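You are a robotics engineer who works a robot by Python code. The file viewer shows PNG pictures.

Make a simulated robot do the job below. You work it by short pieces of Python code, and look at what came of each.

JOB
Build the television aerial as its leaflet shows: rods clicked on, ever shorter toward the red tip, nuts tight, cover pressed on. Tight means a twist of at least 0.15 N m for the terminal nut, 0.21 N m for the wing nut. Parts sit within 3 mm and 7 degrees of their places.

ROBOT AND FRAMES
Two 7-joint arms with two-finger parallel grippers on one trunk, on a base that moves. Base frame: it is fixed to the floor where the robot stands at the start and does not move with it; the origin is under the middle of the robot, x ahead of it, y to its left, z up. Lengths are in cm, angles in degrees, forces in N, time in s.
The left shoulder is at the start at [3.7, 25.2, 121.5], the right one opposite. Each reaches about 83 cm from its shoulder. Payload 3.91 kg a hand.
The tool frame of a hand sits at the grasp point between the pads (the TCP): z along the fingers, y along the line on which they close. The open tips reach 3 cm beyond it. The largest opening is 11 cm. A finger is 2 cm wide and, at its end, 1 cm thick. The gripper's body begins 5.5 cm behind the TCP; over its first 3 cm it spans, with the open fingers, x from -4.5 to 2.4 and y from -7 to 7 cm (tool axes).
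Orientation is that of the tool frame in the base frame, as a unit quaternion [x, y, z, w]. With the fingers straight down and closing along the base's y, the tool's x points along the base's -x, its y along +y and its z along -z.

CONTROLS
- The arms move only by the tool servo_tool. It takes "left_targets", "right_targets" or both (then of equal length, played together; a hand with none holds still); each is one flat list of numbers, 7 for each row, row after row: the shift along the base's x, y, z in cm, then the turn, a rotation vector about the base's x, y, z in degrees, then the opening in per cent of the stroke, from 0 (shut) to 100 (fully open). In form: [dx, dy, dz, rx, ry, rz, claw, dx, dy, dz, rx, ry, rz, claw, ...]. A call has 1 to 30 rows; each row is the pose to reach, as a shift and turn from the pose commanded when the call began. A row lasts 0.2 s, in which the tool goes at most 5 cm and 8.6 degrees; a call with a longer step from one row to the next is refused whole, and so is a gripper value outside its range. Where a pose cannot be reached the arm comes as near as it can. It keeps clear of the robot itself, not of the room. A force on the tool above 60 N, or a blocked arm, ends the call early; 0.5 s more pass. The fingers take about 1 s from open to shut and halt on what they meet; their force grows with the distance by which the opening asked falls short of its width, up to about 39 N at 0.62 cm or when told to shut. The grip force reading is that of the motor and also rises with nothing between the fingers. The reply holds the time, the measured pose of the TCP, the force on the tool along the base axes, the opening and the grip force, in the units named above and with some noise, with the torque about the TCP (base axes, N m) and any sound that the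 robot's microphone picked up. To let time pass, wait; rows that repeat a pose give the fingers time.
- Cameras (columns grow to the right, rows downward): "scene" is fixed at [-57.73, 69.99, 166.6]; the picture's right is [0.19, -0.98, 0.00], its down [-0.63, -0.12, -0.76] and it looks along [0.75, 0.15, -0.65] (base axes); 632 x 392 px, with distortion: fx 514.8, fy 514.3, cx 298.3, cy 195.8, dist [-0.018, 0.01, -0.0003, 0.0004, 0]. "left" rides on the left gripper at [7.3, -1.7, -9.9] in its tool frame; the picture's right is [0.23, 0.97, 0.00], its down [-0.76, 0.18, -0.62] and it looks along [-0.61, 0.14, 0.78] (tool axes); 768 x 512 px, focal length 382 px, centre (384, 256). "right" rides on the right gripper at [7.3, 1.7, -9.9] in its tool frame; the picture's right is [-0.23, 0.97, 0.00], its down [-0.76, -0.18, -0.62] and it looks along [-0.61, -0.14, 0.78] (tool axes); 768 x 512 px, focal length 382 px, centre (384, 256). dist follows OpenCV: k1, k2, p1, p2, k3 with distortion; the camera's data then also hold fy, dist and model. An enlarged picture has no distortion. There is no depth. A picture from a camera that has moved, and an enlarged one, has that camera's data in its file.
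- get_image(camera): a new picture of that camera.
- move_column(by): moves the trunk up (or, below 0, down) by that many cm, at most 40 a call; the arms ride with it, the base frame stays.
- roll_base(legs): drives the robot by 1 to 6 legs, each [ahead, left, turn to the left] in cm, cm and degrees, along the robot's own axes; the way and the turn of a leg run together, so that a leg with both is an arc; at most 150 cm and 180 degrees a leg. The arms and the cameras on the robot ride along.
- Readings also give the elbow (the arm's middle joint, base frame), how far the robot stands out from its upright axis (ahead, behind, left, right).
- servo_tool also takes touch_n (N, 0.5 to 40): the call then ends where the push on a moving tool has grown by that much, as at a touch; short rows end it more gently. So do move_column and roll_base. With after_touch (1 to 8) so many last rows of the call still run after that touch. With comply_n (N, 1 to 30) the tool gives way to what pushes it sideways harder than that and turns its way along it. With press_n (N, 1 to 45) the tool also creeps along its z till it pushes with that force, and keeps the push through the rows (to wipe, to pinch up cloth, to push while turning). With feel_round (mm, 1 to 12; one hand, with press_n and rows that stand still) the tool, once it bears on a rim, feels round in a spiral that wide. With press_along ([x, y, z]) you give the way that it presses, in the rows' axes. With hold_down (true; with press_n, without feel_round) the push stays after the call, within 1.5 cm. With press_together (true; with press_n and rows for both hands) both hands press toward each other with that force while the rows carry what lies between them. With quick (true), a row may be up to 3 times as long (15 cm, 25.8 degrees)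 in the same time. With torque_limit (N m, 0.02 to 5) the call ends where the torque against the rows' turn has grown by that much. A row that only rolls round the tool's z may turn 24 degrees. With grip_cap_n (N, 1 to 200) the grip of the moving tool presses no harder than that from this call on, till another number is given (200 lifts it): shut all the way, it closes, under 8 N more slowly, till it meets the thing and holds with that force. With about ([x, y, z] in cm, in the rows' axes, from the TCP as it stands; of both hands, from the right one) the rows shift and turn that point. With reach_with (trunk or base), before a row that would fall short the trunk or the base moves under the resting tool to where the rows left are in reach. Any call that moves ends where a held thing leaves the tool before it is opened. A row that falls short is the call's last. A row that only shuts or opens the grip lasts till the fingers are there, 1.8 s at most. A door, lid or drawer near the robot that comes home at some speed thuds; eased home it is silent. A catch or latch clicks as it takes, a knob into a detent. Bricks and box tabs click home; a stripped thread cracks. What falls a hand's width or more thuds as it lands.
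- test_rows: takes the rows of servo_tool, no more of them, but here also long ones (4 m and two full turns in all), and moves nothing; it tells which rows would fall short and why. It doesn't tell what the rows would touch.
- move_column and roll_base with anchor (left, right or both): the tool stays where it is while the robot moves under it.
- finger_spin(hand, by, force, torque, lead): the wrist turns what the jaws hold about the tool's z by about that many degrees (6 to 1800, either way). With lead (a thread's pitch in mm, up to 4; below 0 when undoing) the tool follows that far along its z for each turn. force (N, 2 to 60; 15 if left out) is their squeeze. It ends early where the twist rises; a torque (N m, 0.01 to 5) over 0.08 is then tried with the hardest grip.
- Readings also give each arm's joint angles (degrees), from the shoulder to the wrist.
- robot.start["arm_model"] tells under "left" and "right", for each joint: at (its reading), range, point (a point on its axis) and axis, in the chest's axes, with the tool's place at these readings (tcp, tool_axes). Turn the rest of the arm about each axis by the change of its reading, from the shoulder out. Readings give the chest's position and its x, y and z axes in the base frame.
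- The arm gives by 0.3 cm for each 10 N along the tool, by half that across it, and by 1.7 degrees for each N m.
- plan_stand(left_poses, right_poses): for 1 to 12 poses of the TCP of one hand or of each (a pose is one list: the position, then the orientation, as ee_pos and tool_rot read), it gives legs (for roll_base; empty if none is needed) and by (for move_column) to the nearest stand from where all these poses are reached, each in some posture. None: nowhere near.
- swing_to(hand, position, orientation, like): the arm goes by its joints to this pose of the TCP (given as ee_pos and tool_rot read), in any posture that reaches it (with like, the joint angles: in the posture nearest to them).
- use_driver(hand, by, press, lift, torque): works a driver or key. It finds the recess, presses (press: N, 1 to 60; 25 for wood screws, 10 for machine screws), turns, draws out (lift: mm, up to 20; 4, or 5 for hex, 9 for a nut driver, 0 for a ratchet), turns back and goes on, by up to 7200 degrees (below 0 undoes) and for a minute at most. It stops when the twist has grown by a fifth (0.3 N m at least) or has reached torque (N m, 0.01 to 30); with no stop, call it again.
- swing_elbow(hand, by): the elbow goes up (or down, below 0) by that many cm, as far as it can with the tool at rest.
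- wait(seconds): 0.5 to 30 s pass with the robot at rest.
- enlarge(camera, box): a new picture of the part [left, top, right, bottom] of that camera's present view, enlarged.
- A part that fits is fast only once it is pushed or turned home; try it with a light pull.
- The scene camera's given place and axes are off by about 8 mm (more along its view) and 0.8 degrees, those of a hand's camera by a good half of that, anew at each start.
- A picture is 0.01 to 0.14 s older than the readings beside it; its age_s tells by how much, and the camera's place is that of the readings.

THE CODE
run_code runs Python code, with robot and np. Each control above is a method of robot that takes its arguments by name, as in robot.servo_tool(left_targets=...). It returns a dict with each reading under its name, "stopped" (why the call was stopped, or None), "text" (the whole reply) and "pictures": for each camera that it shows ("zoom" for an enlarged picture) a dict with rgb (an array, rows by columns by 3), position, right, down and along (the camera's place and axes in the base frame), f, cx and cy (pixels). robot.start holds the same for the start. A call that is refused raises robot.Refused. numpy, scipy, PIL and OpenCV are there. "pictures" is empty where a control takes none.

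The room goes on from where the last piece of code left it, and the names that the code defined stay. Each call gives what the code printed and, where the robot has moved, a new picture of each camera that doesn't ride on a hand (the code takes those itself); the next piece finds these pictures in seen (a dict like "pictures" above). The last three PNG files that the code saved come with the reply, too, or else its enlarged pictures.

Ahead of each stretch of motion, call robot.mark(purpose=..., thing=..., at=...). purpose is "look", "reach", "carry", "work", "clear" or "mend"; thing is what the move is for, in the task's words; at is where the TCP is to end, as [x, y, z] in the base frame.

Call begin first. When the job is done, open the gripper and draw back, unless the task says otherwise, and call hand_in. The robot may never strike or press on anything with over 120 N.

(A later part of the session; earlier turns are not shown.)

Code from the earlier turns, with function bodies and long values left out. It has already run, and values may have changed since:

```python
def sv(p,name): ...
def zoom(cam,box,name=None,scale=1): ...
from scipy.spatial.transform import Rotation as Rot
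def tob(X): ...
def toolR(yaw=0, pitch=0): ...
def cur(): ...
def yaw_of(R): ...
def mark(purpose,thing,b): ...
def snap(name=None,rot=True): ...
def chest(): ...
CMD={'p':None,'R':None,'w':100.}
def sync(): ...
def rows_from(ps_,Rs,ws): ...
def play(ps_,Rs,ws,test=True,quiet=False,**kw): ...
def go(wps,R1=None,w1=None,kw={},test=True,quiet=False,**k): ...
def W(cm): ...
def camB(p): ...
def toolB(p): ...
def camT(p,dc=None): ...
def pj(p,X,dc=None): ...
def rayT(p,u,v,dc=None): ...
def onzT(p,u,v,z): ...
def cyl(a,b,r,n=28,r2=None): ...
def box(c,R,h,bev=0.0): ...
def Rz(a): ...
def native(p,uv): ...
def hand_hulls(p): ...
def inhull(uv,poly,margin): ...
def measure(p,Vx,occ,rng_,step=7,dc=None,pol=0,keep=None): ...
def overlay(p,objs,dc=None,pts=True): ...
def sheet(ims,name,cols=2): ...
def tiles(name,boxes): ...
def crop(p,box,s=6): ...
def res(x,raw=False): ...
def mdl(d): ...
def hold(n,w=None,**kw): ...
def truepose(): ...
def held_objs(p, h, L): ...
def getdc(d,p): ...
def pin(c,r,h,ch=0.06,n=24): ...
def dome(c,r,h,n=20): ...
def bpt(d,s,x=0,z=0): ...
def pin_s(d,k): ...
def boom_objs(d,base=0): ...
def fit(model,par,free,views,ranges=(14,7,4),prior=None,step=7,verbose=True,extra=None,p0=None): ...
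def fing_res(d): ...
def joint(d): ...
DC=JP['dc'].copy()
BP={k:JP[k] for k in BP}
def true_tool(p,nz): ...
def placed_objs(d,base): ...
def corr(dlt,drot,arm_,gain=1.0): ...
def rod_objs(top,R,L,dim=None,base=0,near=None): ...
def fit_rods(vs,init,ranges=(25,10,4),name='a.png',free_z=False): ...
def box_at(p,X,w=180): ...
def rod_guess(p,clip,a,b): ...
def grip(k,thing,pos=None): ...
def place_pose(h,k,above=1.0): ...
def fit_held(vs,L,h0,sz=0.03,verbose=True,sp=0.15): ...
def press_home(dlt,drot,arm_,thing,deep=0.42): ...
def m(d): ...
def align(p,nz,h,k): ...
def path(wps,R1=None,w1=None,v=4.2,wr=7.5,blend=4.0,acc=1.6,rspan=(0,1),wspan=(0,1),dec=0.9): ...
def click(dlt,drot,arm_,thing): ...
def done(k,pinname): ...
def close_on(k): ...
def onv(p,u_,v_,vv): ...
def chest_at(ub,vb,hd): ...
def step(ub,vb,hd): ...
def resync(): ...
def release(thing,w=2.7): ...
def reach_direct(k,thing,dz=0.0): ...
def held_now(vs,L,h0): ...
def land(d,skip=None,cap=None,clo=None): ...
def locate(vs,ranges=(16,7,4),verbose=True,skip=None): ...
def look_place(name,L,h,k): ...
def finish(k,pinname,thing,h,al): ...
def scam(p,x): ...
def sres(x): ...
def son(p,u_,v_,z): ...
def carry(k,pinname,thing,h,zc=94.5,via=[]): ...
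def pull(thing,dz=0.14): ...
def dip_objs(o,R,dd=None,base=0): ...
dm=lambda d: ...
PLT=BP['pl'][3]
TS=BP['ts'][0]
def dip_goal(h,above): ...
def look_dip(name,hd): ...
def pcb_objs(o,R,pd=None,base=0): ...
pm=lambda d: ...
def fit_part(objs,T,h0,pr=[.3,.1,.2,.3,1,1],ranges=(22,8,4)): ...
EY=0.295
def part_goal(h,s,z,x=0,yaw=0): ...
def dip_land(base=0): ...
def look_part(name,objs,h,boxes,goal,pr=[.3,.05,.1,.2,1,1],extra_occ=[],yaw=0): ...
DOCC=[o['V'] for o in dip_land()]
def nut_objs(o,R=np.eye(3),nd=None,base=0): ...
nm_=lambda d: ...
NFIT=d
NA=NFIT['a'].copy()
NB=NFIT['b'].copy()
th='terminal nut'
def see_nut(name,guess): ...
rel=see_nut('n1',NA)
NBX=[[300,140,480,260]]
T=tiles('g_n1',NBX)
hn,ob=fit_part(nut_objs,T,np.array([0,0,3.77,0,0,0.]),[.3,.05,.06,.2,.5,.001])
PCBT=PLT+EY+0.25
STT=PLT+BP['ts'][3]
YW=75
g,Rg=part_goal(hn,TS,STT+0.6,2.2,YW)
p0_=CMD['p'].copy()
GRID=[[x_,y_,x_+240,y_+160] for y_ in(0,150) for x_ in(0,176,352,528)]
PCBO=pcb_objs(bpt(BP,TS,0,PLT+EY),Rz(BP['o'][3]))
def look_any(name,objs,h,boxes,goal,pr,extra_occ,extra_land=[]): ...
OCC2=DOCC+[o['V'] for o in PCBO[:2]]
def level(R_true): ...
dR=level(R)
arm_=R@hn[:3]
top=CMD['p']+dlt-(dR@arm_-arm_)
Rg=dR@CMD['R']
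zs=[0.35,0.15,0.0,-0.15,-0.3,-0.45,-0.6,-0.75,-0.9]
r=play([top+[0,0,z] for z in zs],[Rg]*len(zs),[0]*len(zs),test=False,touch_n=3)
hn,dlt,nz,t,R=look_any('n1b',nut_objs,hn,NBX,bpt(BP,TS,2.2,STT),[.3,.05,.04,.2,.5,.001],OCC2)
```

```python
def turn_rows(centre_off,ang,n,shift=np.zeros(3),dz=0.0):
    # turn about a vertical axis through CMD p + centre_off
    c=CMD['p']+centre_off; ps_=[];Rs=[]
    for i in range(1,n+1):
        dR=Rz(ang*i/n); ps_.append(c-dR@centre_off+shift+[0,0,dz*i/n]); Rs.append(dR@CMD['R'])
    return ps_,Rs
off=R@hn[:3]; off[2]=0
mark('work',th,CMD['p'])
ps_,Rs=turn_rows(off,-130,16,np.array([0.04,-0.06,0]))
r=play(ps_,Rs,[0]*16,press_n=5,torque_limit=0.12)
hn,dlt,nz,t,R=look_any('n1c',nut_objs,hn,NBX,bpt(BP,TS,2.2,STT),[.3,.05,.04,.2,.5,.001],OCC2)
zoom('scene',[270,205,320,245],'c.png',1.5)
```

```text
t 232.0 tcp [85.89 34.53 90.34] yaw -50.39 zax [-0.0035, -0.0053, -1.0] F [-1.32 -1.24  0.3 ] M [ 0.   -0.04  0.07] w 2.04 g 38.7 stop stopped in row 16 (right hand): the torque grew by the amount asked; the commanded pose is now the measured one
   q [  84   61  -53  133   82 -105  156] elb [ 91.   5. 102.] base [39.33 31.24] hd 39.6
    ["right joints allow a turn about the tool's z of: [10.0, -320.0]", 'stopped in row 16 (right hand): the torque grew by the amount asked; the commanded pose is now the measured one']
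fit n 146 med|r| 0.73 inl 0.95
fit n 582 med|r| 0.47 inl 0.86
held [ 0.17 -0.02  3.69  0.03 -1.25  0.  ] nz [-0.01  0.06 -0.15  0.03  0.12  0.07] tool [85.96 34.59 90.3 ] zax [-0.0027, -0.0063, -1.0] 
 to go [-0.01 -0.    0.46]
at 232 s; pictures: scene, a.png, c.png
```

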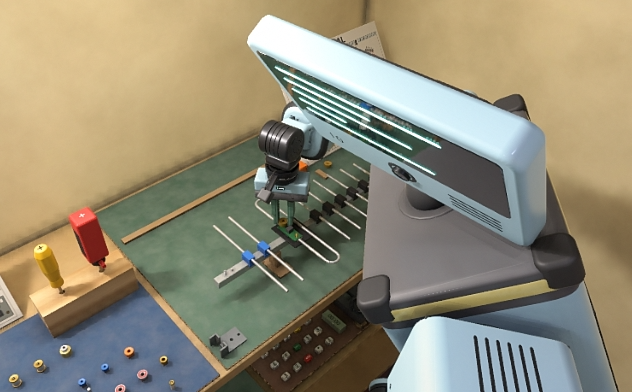

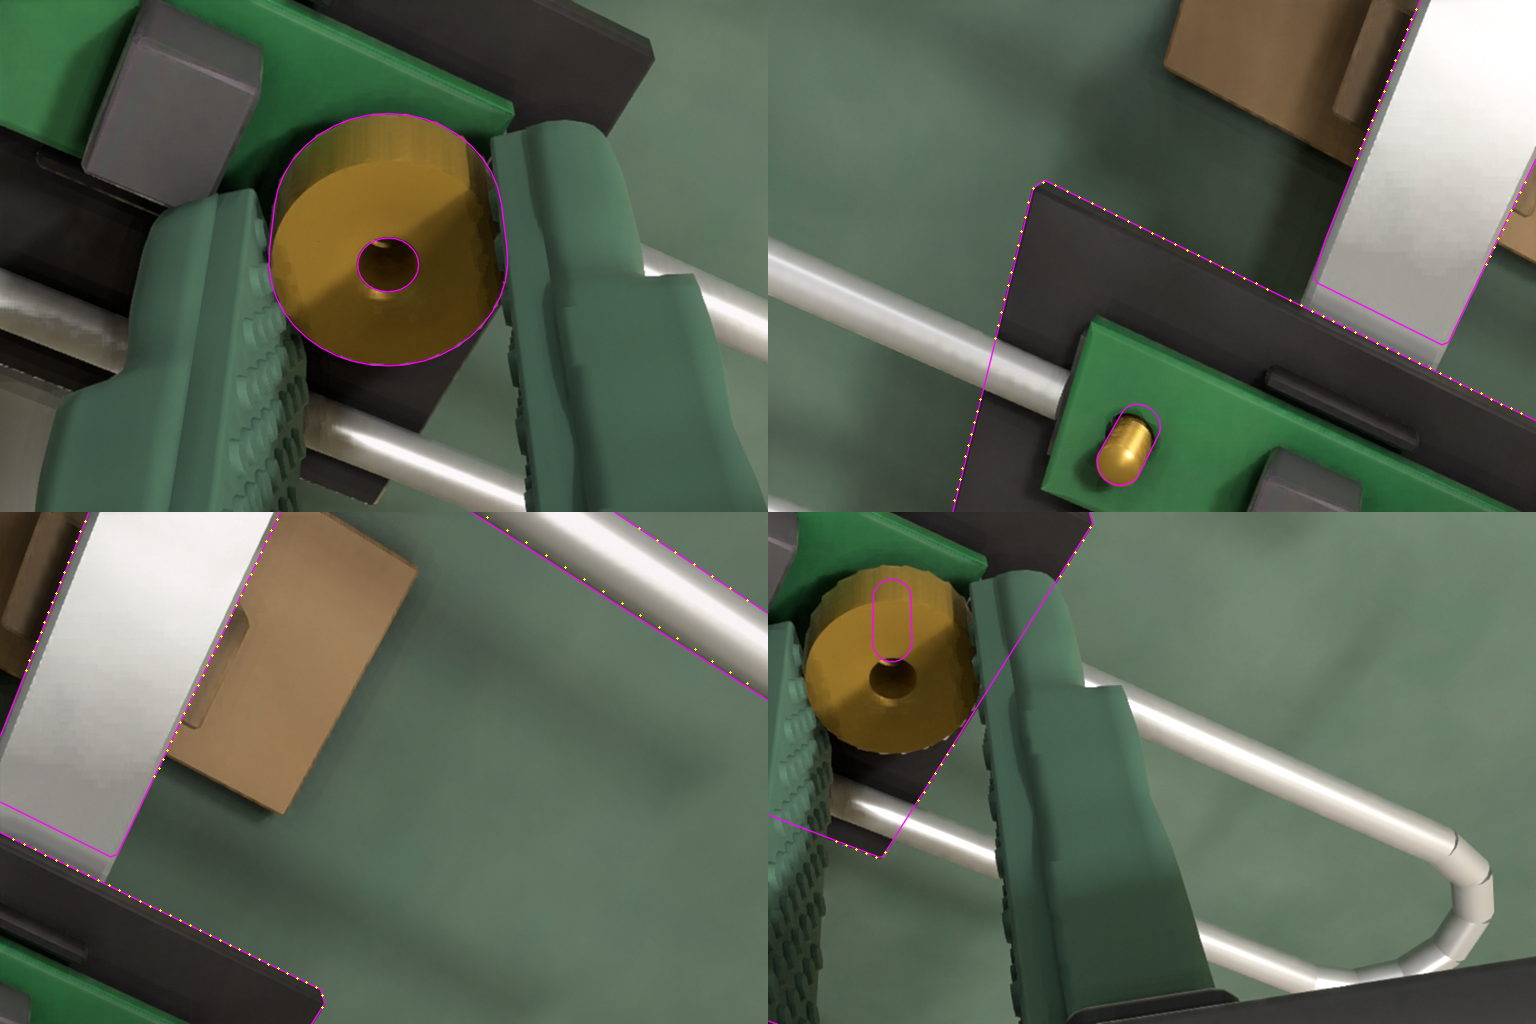

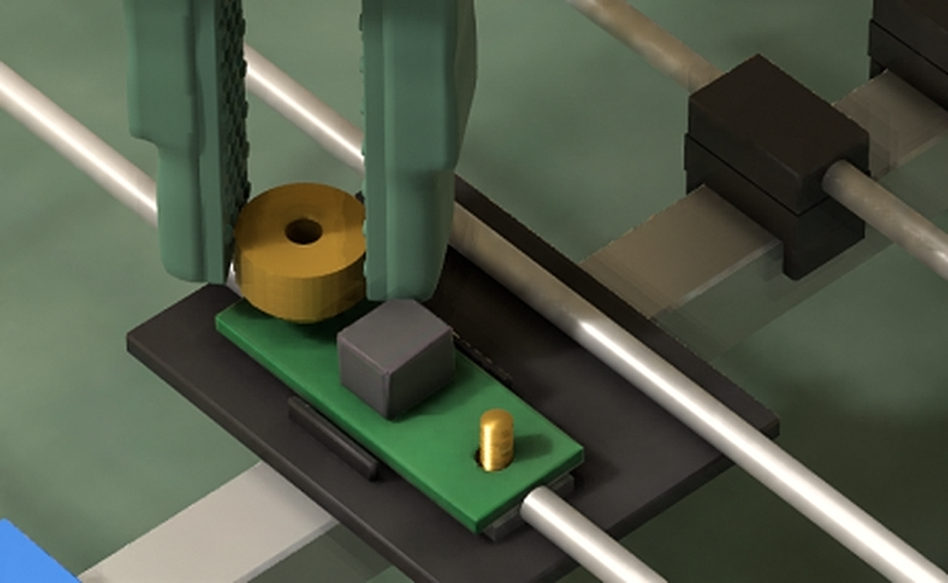

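```python
A0=43; OFFX=0.5
def nut_pose(c,yaw,sgn):
    # TCP such that the nut's axis (at c) lies at tool x = sgn*OFFX
    return c+Rz(yaw)@np.array([sgn*OFFX,0,0])
# command-frame place of the stud's axis, at working height
err=CMD['p']-t
CN=bpt(BP,TS,2.2,PCBT+0.62+3.12)+err; print(CN,err)
dRl=level(R)@CMD['R']; YC=yaw_of(CMD['R'])-yaw_of(R)
TILT=Rot.from_matrix(dRl@toolR(yaw_of(dRl)).T).as_rotvec()*0.5
def Rn(yaw): return Rot.from_rotvec(TILT).as_matrix()@toolR(yaw+BP['o'][3])
mark('work',th,CN)
p0_=CMD['p'].copy(); WO=W(3.0)
ys=[-50,-30,-8,14,33,A0,A0]; up=[0.25,0.25,0.1,-0.1,-0.3]
ps_=[p0_+[0,0,0.25]]+[np.r_[nut_pose(CN,y,1)[:2],p0_[2]+z_] for y,z_ in zip(ys[1:5],up[1:])]+[nut_pose(CN,A0,1)]*2
hold(1,WO,quiet=True)
r=play(ps_,[Rn(y) for y in ys],[WO]*len(ys),quick=True)
def nut_height(name,x):
    T=tiles(name,[[300,110,500,243]]+GRID); T[0]['occ']=[]
    for p in T[1:]: p['occ']=OCC2+[o['V'] for o in nut_objs(bpt(BP,TS,x,PCBT+0.2))]
    L_=land(BP); nm='nz_'+name
    nz=fit(lambda d:L_,{nm:np.zeros(6)},[nm],T[1:],ranges=(14,7,4),prior={nm:[.08]*6},verbose=False)[nm]
    m=lambda d:nut_objs(bpt(BP,TS+d['o'][1],x+d['o'][0],PCBT+d['o'][2]))
    d=fit(m,{'o':[0,0,NH[0]],nm:nz},['o'],T[:1],ranges=(20,8,4),prior={'o':[.004,.004,.3]},verbose=False)
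    t,R=true_tool(T[0],nz); NH[0]=float(d['o'][2]); rel=R.T@(bpt(BP,TS,x,PCBT)-t)
    print('nut above board',d['o'],'stud foot in tool',rel,'yaw %.1f'%yaw_of(R))
    sv({'rgb':overlay(T[0],m(d)+PCBO,DC+nz)},'a.png'); return d['o'][2],rel,t,R
NH=[0.45]
z0,rel,t,R=nut_height('n1d',2.2)
```

```text
[85.75 34.62 89.93] [-0.07 -0.06  0.04]
t 234.2 tcp [86.25 35.2  89.97] yaw 43.78 zax [-0.0058, 0.0025, -1.0] F [ 0.02  0.14 -0.8 ] M [-0.04 -0.02 -0.01] w 3.05 g 0.1 stop None
   q [  86   61  -56  132   82 -103   61] elb [ 91.   5. 103.] base [39.33 31.23] hd 39.6
    ["right joints allow a turn about the tool's z of: [110.0, -230.0]"]
nut above board [-0.    0.01  0.45] stud foot in tool [0.46 0.02 3.76] yaw 43.7
at 234 s; pictures: scene, a.png
```

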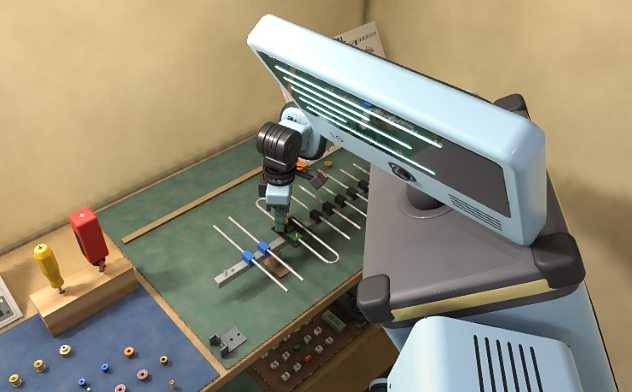

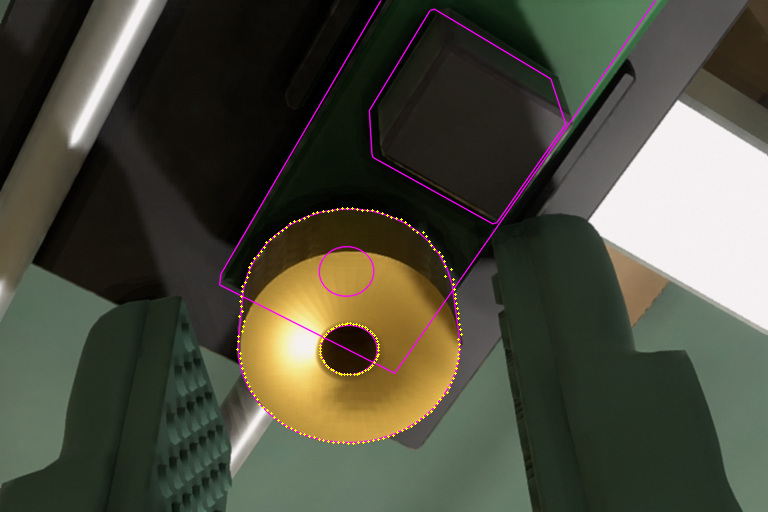

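```python
WG=W(1.98)
def stroke(CN,sgn,lim=0.09,wg=None,back=True,verbose=True):
    wg=WG if wg is None else wg
    ys=[A0,A0-14,A0-39,A0-64,-A0+4,-A0]
    r=play([nut_pose(CN,y,sgn) for y in ys],[Rn(y) for y in ys],[wg]*len(ys),test=False,quiet=True,quick=True,torque_limit=lim)
    st=r['stopped']; y1=yaw_of(cur()[1])
    if verbose: print('t %.1f yaw %.1f'%(r['time_s'],y1),'F',tob(r['right_ft_force']),'M',tob(r['right_moment']),'w',r['right_width'],'g',r['right_grip_force'],st,[l for l in r['text'].split('\n') if 'heard' in l])
    if st: return r
    if back: rewind(CN,sgn,-A0)
    return r
def rewind(CN,sgn,y0):
    n=int(np.ceil((A0-y0)/23)); ys=[y0]+list(np.linspace(y0,A0,n+1)[1:])
    ps_=[CMD['p']]+[nut_pose(CN,y,sgn) for y in ys[1:]]; Rs=[CMD['R']]+[Rn(y) for y in ys[1:]]
    return play(ps_,Rs,[WO]*len(ys),test=False,quiet=True,quick=True)
for i in range(4):
    r=stroke(CN,1)
    if r['stopped']: break
z1,rel,t,R=nut_height('n1e',2.2)
```

```text
t 236.0 yaw -42.4 F [-0.6 -0.7  0.3] M [0.   0.   0.05] w 2.15 g 7.6 None []
t 239.5 yaw -42.1 F [-0.78 -0.46  0.  ] M [-0.07 -0.05  0.  ] w 2.03 g 3.6 None []
t 242.7 yaw 36.5 F [-0.42  0.06  0.8 ] M [0.01 0.02 0.  ] w 2.09 g 3.7 stopped in row 3 (right hand): the held thing left the tool; the commanded pose is now the measured one []
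nut above board [-0.    0.    0.42] stud foot in tool [ 0.46 -0.03  3.78] yaw 36.6
at 243 s; pictures: scene, a.png
```

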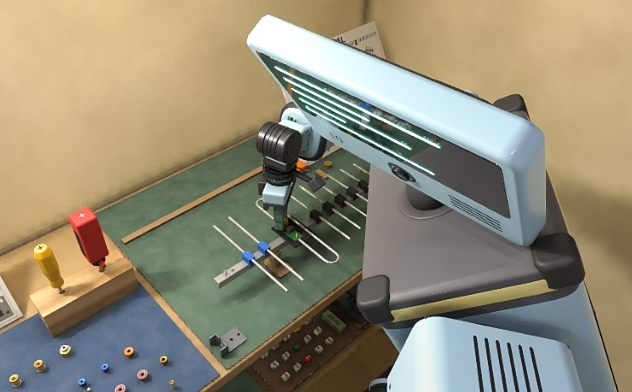

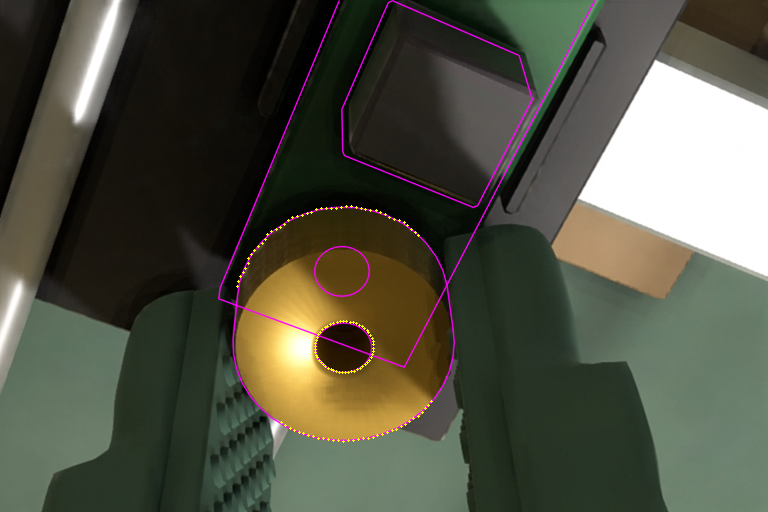

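```python
WG=W(1.75)
def stroke(CN,sgn,lim=0.09,wg=None,back=True,verbose=True,y0=None,**kw):
    wg=WG if wg is None else wg; y0=A0 if y0 is None else y0
    ys=[y0]+[y0+(-A0-y0)*f for f in (0.17,0.45,0.73,0.95,1.0)]
    ps_=[CMD['p']]+[nut_pose(CN,y,sgn) for y in ys[1:]]; Rs=[CMD['R']]+[Rn(y) for y in ys[1:]]
    r=play(ps_,Rs,[wg]*len(ys),test=False,quiet=True,quick=True,torque_limit=lim,**kw)
    st=r['stopped']; y1=yaw_of(cur()[1])
    if verbose: print('t %.1f yaw %.1f'%(r['time_s'],y1),'F',tob(r['right_ft_force']),'M',tob(r['right_moment']),'w',r['right_width'],'g',r['right_grip_force'],st,[l for l in r['text'].split('\n') if 'heard' in l])
    if st: return r
    if back: rewind(CN,sgn,-A0)
    return r
r=stroke(CN,1,y0=36)
for i in range(7):
    if r['stopped']: break
    r=stroke(CN,1)
z1,rel,t,R=nut_height('n1f',2.2)
```

```text
t 244.3 yaw -42.7 F [ 0.68  2.26 -0.1 ] M [ 0.1  -0.1   0.01] w 1.99 g 15.0 None []
t 247.9 yaw -42.8 F [-0.91  3.2  -0.6 ] M [ 0.13 -0.04  0.02] w 1.99 g 14.1 None []
t 251.6 yaw -42.5 F [-2.1  2.8  0.7] M [ 0.12 -0.05  0.01] w 1.98 g 14.1 None []
t 255.3 yaw -42.8 F [-0.18  2.24  1.2 ] M [ 0.02 -0.02  0.  ] w 1.98 g 16.6 None []
t 258.9 yaw -42.6 F [-1.05  3.72 -1.1 ] M [-0.    0.07 -0.02] w 2.0 g 16.5 None []
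t 263.0 yaw -42.9 F [-0.59  3.44 -0.3 ] M [0.04 0.01 0.  ] w 1.98 g 13.7 None []
t 266.7 yaw -42.5 F [-2.05  5.22 -0.2 ] M [-0.02  0.04  0.02] w 1.99 g 16.0 None []
t 270.6 yaw -42.7 F [-0.69  5.24 -0.2 ] M [0.04 0.01 0.03] w 1.97 g 16.7 None []
nut above board [-0.    0.01  0.25] stud foot in tool [0.33 0.07 3.85] yaw 43.7
at 273 s; pictures: scene, a.png
```

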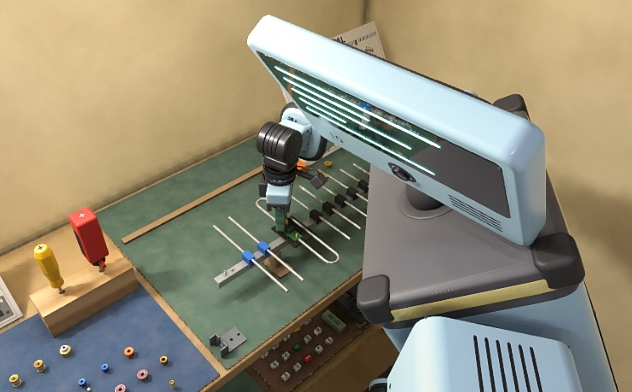

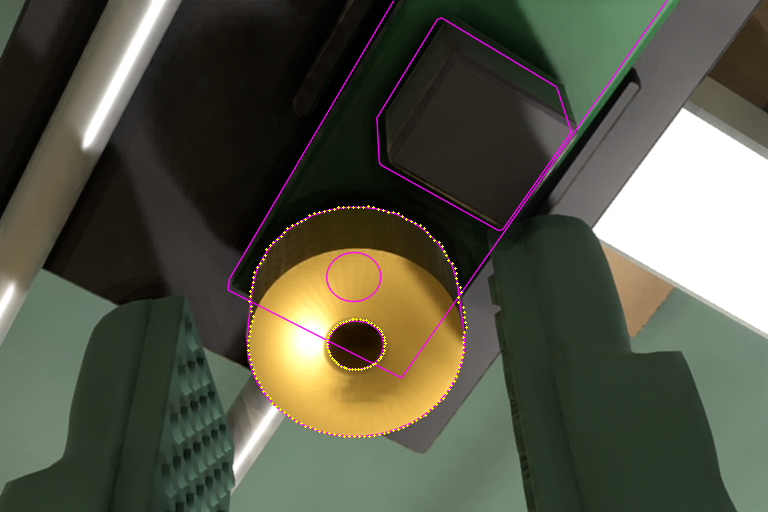

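```python
def recentre(x,t): return bpt(BP,TS,x,PCBT+0.62+3.12)+(CMD['p']-t)
def stroke(CN,sgn,lim=0.09,wg=None,back=True,verbose=True,y0=None,**kw):
    wg=WG if wg is None else wg; y0=A0 if y0 is None else y0
    ys=[y0]+[y0+(-A0-y0)*f for f in (0.17,0.45,0.73,0.95,1.0)]
    ps_=[CMD['p']]+[nut_pose(CN,y,sgn) for y in ys[1:]]; Rs=[CMD['R']]+[Rn(y) for y in ys[1:]]
    r=play(ps_,Rs,[wg]*len(ys),test=False,quiet=True,quick=True,torque_limit=lim,**kw)
    st=r['stopped']; y1=yaw_of(cur()[1])
    if verbose: print('t %.1f yaw %.1f'%(r['time_s'],y1),'F',tob(r['right_ft_force']),'M',tob(r['right_moment']),'w',r['right_width'],'g',r['right_grip_force'],st,[l for l in r['text'].split('\n') if 'heard' in l])
    if st: return r
    if back: rewind(CN if NEXT[0] is None else NEXT[0],sgn,-A0)
    return r
NEXT=[recentre(2.2,t)]; print(NEXT[0]-CN)
r=stroke(CN,1); CN=NEXT[0]; NEXT[0]=None
for i in range(8):
    if r['stopped']: break
    r=stroke(CN,1)
z1,rel,t,R=nut_height('n1g',2.2)
```

```text
[ 0.06  0.15 -0.11]
t 274.6 yaw -42.6 F [-0.45  3.42 -0.4 ] M [ 0.16 -0.09 -0.01] w 2.0 g 14.0 None []
t 278.2 yaw -42.7 F [ 0.18 -2.74  0.4 ] M [ 0.02 -0.03  0.  ] w 1.98 g 16.7 None []
t 281.6 yaw -42.6 F [ 1.69 -4.24  0.  ] M [-0.04 -0.03  0.02] w 1.99 g 14.0 None []
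t 285.8 yaw -42.6 F [ 2.43 -3.56  1.2 ] M [0.   0.   0.05] w 1.99 g 13.6 None []
t 289.8 yaw -42.5 F [ 1.03 -4.36  1.  ] M [-0.06 -0.01  0.04] w 2.01 g 13.6 None []
t 294.0 yaw 26.4 F [-0.58 -0.56 -0.5 ] M [-0.06  0.   -0.03] w 1.98 g 16.7 stopped in row 3 (right hand): the torque grew by the amount asked; the commanded pose is now the measured one []
nut above board [-0.   -0.    0.15] stud foot in tool [ 0.43 -0.02  3.71] yaw 26.5
at 294 s; pictures: scene, a.png
```

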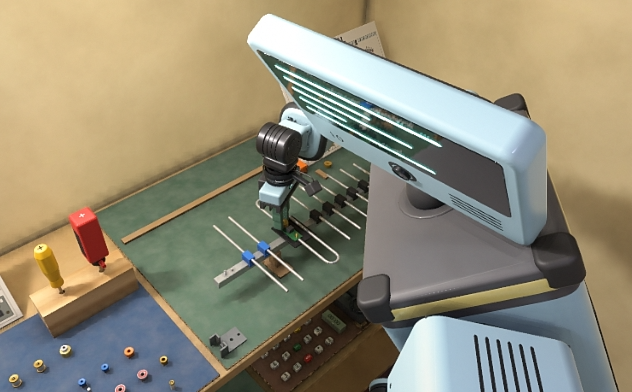

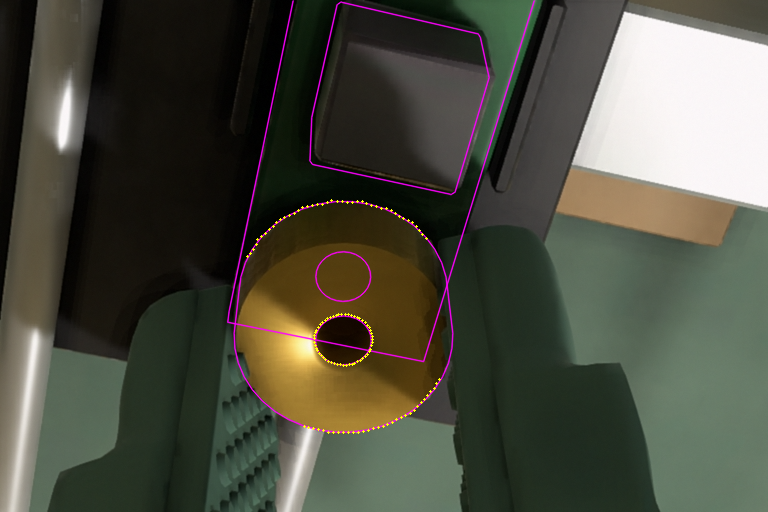

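```python
def slow_turn(CN,sgn,y0,y1,lim,stepdeg=2.5,wg=W(1.5)):
    n=min(29,int(np.ceil((y0-y1)/stepdeg))); ys=np.linspace(y0,max(y1,y0-n*stepdeg),n+1)
    ps_=[CMD['p']]+[nut_pose(CN,y,sgn) for y in ys[1:]]; Rs=[CMD['R']]+[Rn(y) for y in ys[1:]]
    r=play(ps_,Rs,[wg]*len(ys),test=False,quiet=True,torque_limit=lim)
    print('t %.1f yaw %.1f'%(r['time_s'],yaw_of(cur()[1])),'F',tob(r['right_ft_force']),'M',tob(r['right_moment']),'w',r['right_width'],'g',r['right_grip_force'],r['stopped'],[l for l in r['text'].split('\n') if 'heard' in l])
    return r
CN=recentre(2.2,t); CN[2]=CMD['p'][2]
y0=yaw_of(CMD['R'])-BP['o'][3]; print(y0,nut_pose(CN,y0,1)-CMD['p'])
CN=CN-(nut_pose(CN,y0,1)-CMD['p'])*0.5
r=slow_turn(CN,1,y0,-A0,0.2,3.0)
z1,rel,t,R=nut_height('n1h',2.2)
```

```text
25.790455201768495 [ 0.06 -0.01  0.  ]
t 297.5 yaw 10.3 F [ 0.16 -0.38 -0.3 ] M [ 0.08 -0.   -0.05] w 1.97 g 23.3 stopped in row 7 (right hand): the torque grew by the amount asked; the commanded pose is now the measured one []
nut above board [-0.   -0.    0.14] stud foot in tool [ 0.43 -0.01  3.71] yaw 10.2
at 297 s; pictures: scene, a.png
```

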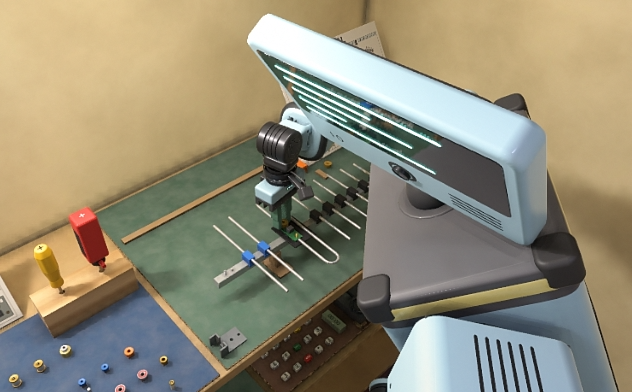

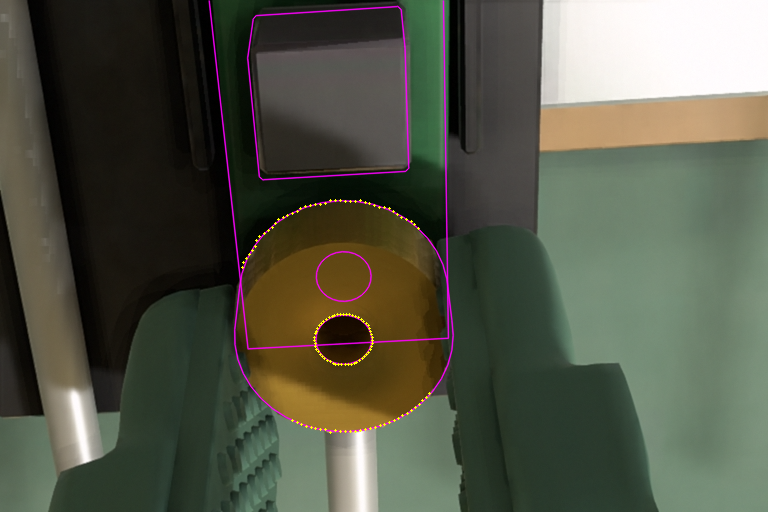

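```python
def nudge(CN,sgn,deg,n=4,wg=W(1.5),lim=0.4):
    y0=yaw_of(CMD['R'])-BP['o'][3]; c=CMD['p']-Rz(y0)@np.array([sgn*0.44,0,0])
    ps_,Rs=turn_rows(c-CMD['p'],-deg,n); ps_+=[ps_[-1]]*2; Rs+=[Rs[-1]]*2
    r=play(ps_,Rs,[wg]*len(ps_),test=False,quiet=True,torque_limit=lim)
    F=tob(r['right_ft_force']); M=tob(r['right_moment']); ax=(c-CMD['p'])/100
    print('t %.1f yaw %.1f'%(r['time_s'],yaw_of(cur()[1])),'F',F,'M',M,'twist about the axis %.3f'%(M-np.cross(ax,F))[2],'g',r['right_grip_force'],r['stopped'],[l for l in r['text'].split('\n') if 'heard' in l])
    return r
r=nudge(CN,1,3.0)
zoom('scene',[274,216,310,242],'c.png',1.5)
```

```text
t 299.5 yaw 7.5 F [ 0.1 -0.3  0.5] M [-0.09 -0.04  0.13] twist about the axis 0.129 g 23.1 None []
at 300 s; pictures: scene, c.png
```

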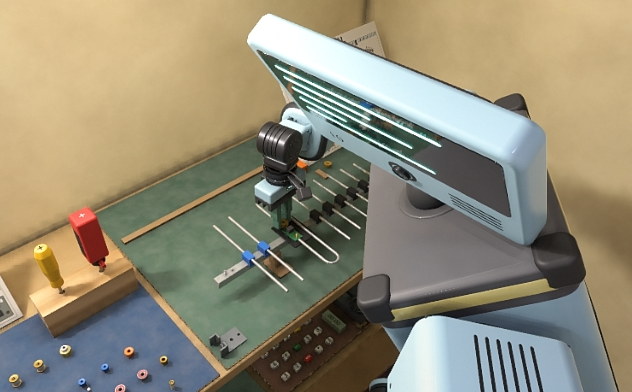

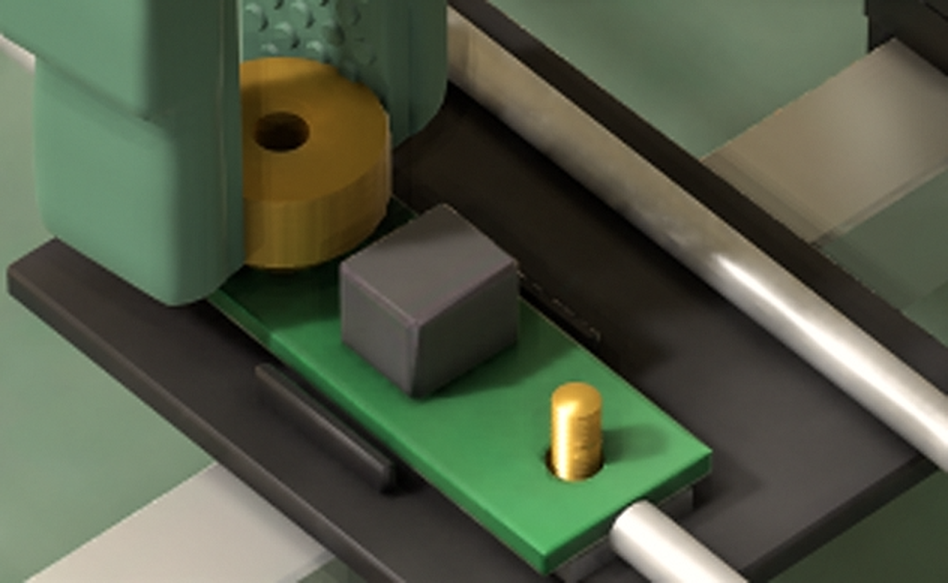

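```python
def twist(r,sgn):
    y0=yaw_of(CMD['R']); ax=-Rz(y0)@np.array([sgn*0.44,0,0])/100
    return (tob(r['right_moment'])-np.cross(ax,tob(r['right_ft_force'])))[2]
for i in range(4):
    r=nudge(CN,1,3.5,n=3)
    if twist(r,1)>0.215 or r['stopped']: break
```

```text
t 300.6 yaw 4.5 F [0.16 0.12 0.4 ] M [-0.11  0.02  0.2 ] twist about the axis 0.200 g 23.5 None []
t 301.7 yaw 1.0 F [-0.2  0.1  0.7] M [ 0.1  -0.08  0.28] twist about the axis 0.280 g 23.9 None []
at 302 s; pictures: scene
```

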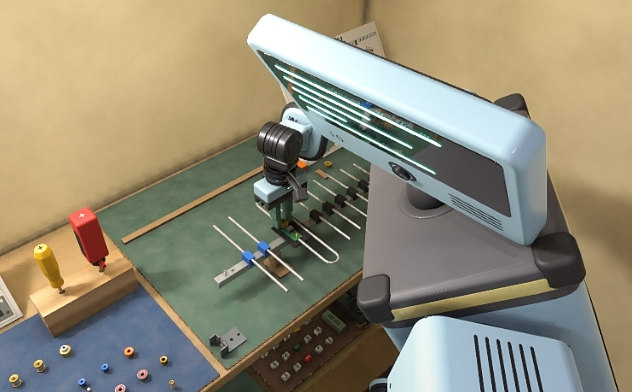

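```python
release(th,3.1); resync()
th='second terminal nut'; p0_=CMD['p'].copy()
mark('reach',th,[NB[0]-0.5,NB[1],82.3])
go([p0_+[0,0,3.5],[NB[0]-0.5,NB[1],92.5],[NB[0]-0.5,NB[1],84.5]],toolR(0),None,v=4.2)
rel=see_nut('n2',NB)
zoom('scene',[274,212,314,240],'b.png',1.5)
```

```text
sync [86.23 34.65 89.89] [86.32 34.77 89.88] 0.45
t 305.5 tcp [101.88   4.42  84.46] yaw -0.05 zax [-0.0027, -0.0009, -1.0] F [-0.56  0.08  0.3 ] M [-0.02  0.02 -0.02] w 3.08 g 0.0 stop None
   q [ 76 106 -71 106  95 -65  40] elb [ 79. -11. 116.] base [39.33 31.23] hd 39.6
    ["right joints allow a turn about the tool's z of: [130.0, -210.0]"]
fit n 230 med|r| 0.95 inl 0.74
nut [102.2    4.39  78.55] tool [101.75   4.31  84.43]
at 306 s; pictures: scene, a.png, b.png
```

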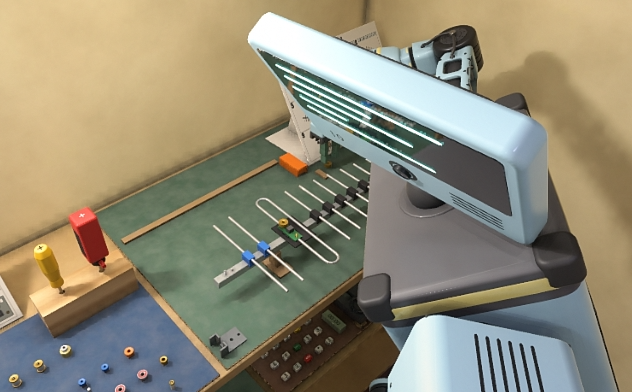

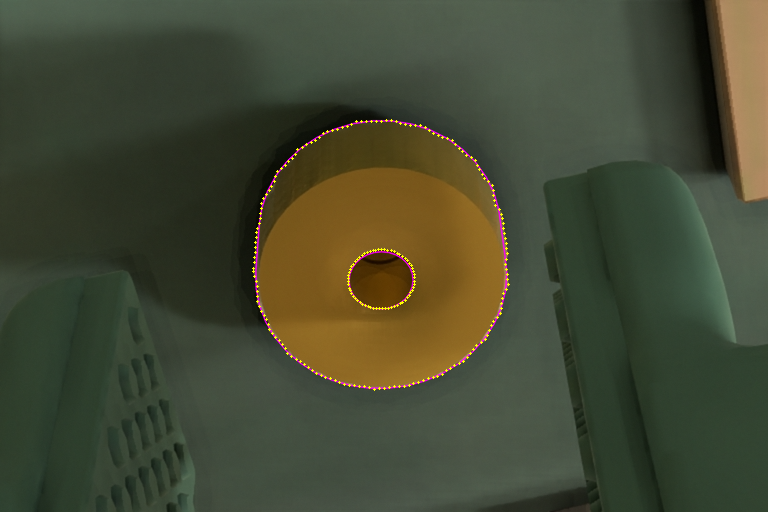

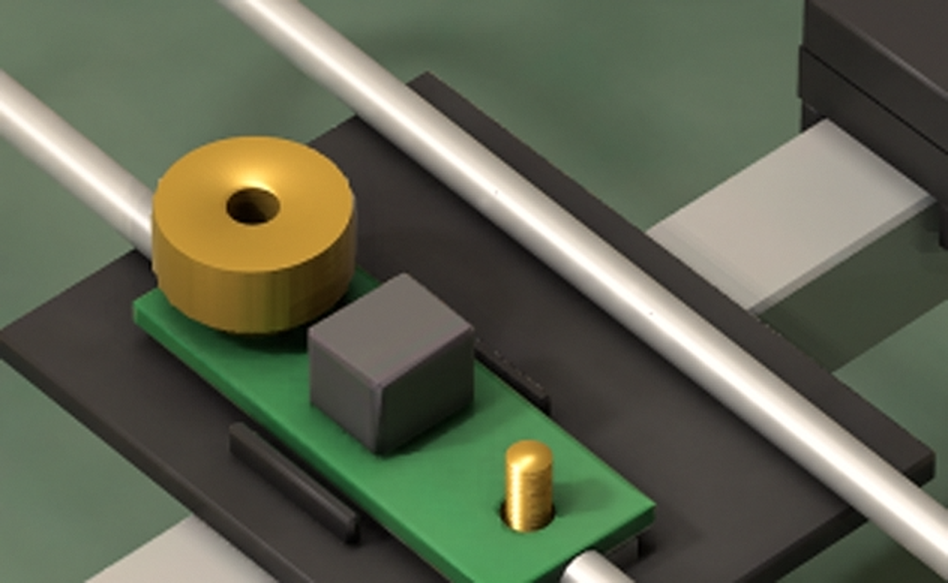

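```python
go([CMD['p']+[rel[0]-0.52,rel[1],rel[2]+3.72]],v=1.4,acc=0.8,dec=0.6,quiet=True)
r=hold(1,0); assert 1.9<r['right_width']<2.35
NBX=[[300,150,480,270]]
T=tiles('g_n2',NBX); hn,ob=fit_part(nut_objs,T,np.array([-0.5,0,3.72,0,0,0.]),[.3,.05,.06,.2,.3,.001]); print(hn)
sv({'rgb':overlay(T[0],ob)},'b.png')
g,Rg=part_goal(hn,TS,STT+0.6,-2.2,A0); p0_=CMD['p'].copy()
mark('carry',th,g-[0,0,1.0])
go([[p0_[0],p0_[1],94.5],[g[0],g[1],95],g],Rg,v=4.0,acc=1.3,dec=0.8,blend=4,rspan=(0.2,0.9),wr=8.3)
OCC3=OCC2+[nut_objs(bpt(BP,TS,2.2,PCBT+0.14))[0]['V']]
hn,dlt,nz,t,R=look_any('n2a',nut_objs,hn,NBX,bpt(BP,TS,-2.2,STT),[.3,.05,.04,.2,.3,.001],OCC3)
```

```text
t 307.3 tcp [101.74   4.53  82.41] yaw -0.05 zax [-0.0009, -0.0018, -1.0] F [-0.22 -0.04  0.8 ] M [-0.01  0.   -0.02] w 1.96 g 39.3 stop None
   q [ 74 105 -73 105  94 -62  41] elb [ 79. -11. 115.] base [39.33 31.23] hd 39.6
    ['right_mean force: [0.0, -0.02, 0.09]', "right joints allow a turn about the tool's z of: [130.0, -210.0]"]
fit n 135 med|r| 0.61 inl 0.81
[-0.55 -0.    3.74 -0.01 -0.18 -0.  ]
t 310.8 tcp [81.07 34.25 91.26] yaw 43.46 zax [0.0, 0.0, -1.0] F [-0.76  0.18 -0.5 ] M [-0.01 -0.02 -0.02] w 1.96 g 39.3 stop None
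   q [  93   61  -62  141   86 -103   73] elb [ 92.   6. 104.] base [39.33 31.23] hd 39.6
    ["right joints allow a turn about the tool's z of: [100.0, -240.0]"]
fit n 135 med|r| 0.73 inl 0.75
fit n 1097 med|r| 0.32 inl 0.95
held [-0.57 -0.01  3.77 -0.01 -0.4  -0.  ] nz [ 0.04 -0.01  0.    0.06  0.04 -0.05] tool [80.98 34.15 91.36] zax [-0.001, -0.0009, -1.0] 
 to go [ 0.03  0.1  -0.52]
at 311 s; pictures: scene, b.png, a.png
```

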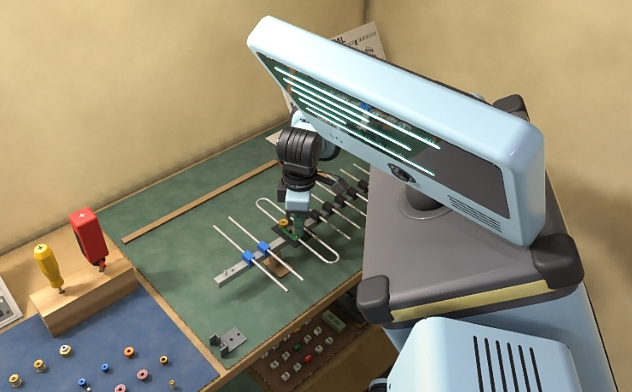

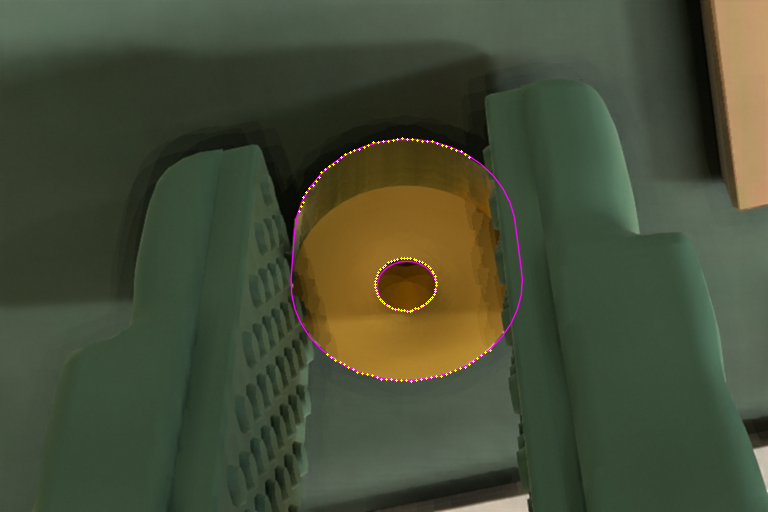

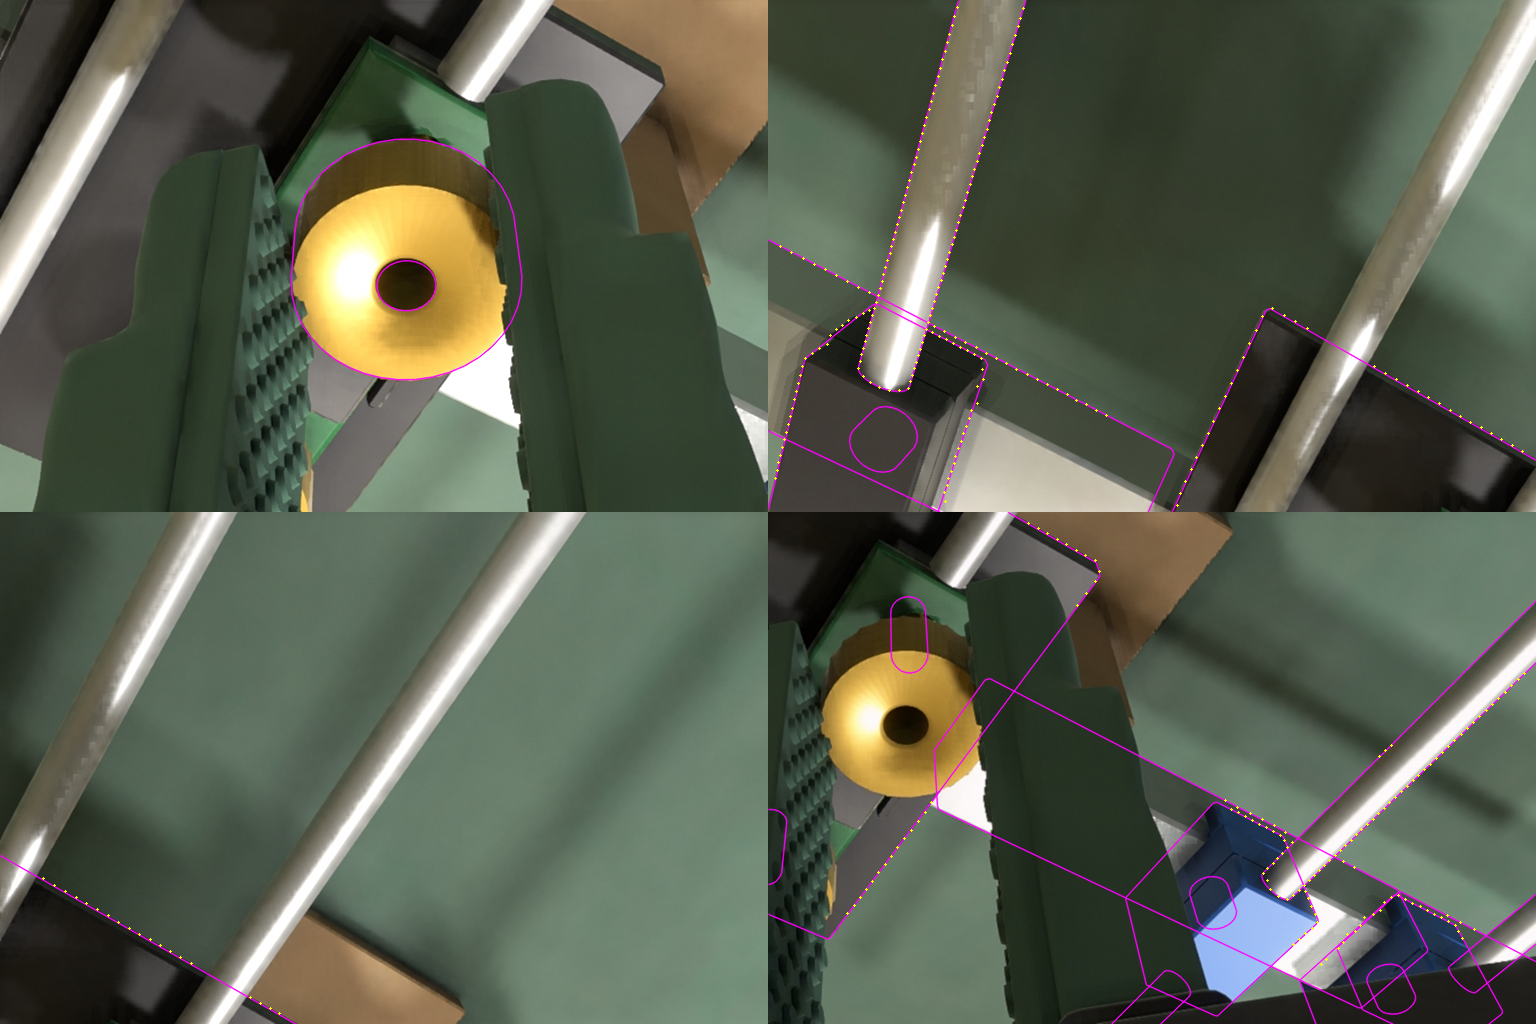

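```python
top=CMD['p']+dlt
zs=[0.3,0.1,-0.05,-0.2,-0.35,-0.5,-0.62]
r=play([top+[0,0,z] for z in zs],[CMD['R']]*len(zs),[0]*len(zs),test=False,touch_n=3)
hn,dlt,nz,t,R=look_any('n2b',nut_objs,hn,NBX,bpt(BP,TS,-2.2,STT),[.3,.05,.04,.2,.3,.001],OCC3)
assert np.linalg.norm(dlt[:2])<0.15
off=R@hn[:3]; off[2]=0
mark('work',th,CMD['p'])
ps_,Rs=turn_rows(off,-84,11,np.r_[dlt[:2]*0.8,0])
r=play(ps_,Rs,[0]*11,press_n=5,torque_limit=0.12)
hn,dlt,nz,t,R=look_any('n2c',nut_objs,hn,NBX,bpt(BP,TS,-2.2,STT),[.3,.05,.04,.2,.3,.001],OCC3)
```

```text
t 312.4 tcp [81.07 34.27 90.69] yaw 43.46 zax [0.0, 0.0, -1.0] F [-1.18 -0.76 -0.4 ] M [-0.04 -0.01  0.02] w 1.96 g 39.3 stop stopped in row 5 (right hand): the force on the tool changed by as much as was asked; the commanded pose now lies on the row's line, as far along as the tool got
   q [  92   61  -62  141   85 -102   73] elb [ 91.   6. 103.] base [39.33 31.23] hd 39.6
    ["right joints allow a turn about the tool's z of: [100.0, -240.0]", "stopped in row 5 (right hand): the force on the tool changed by as much as was asked; the commanded pose now lies on the row's line, as far along as the tool got"]
fit n 136 med|r| 0.59 inl 0.79
fit n 1091 med|r| 0.34 inl 0.94
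held [-0.57 -0.01  3.78 -0.01 -0.61 -0.  ] nz [0.04 0.05 0.03 0.02 0.04 0.06] tool [81.   34.27 90.8 ] zax [-0.001, -0.0005, -1.0] 
 to go [ 0.   -0.02  0.05]
t 315.0 tcp [80.98 35.11 90.35] yaw -40.40 zax [-0.0001, -0.0028, -1.0] F [-2.53 -3.28  4.7 ] M [-0.08  0.07  0.  ] w 1.94 g 39.4 stop None
   q [  88   58  -58  140   83 -105  157] elb [ 92.   7. 102.] base [39.33 31.23] hd 39.6
    ["right joints allow a turn about the tool's z of: [10.0, -330.0]"]
fit n 132 med|r| 0.70 inl 0.99
fit n 706 med|r| 0.46 inl 0.80
held [-0.55 -0.01  3.78  0.   -0.72  0.  ] nz [ 0.08 -0.04 -0.2   0.06 -0.16  0.01] tool [81.   35.03 90.43] zax [-0.0014, -0.0035, -1.0] 
 to go [ 0.01 -0.01  0.41]
at 315 s; pictures: scene, a.png
```

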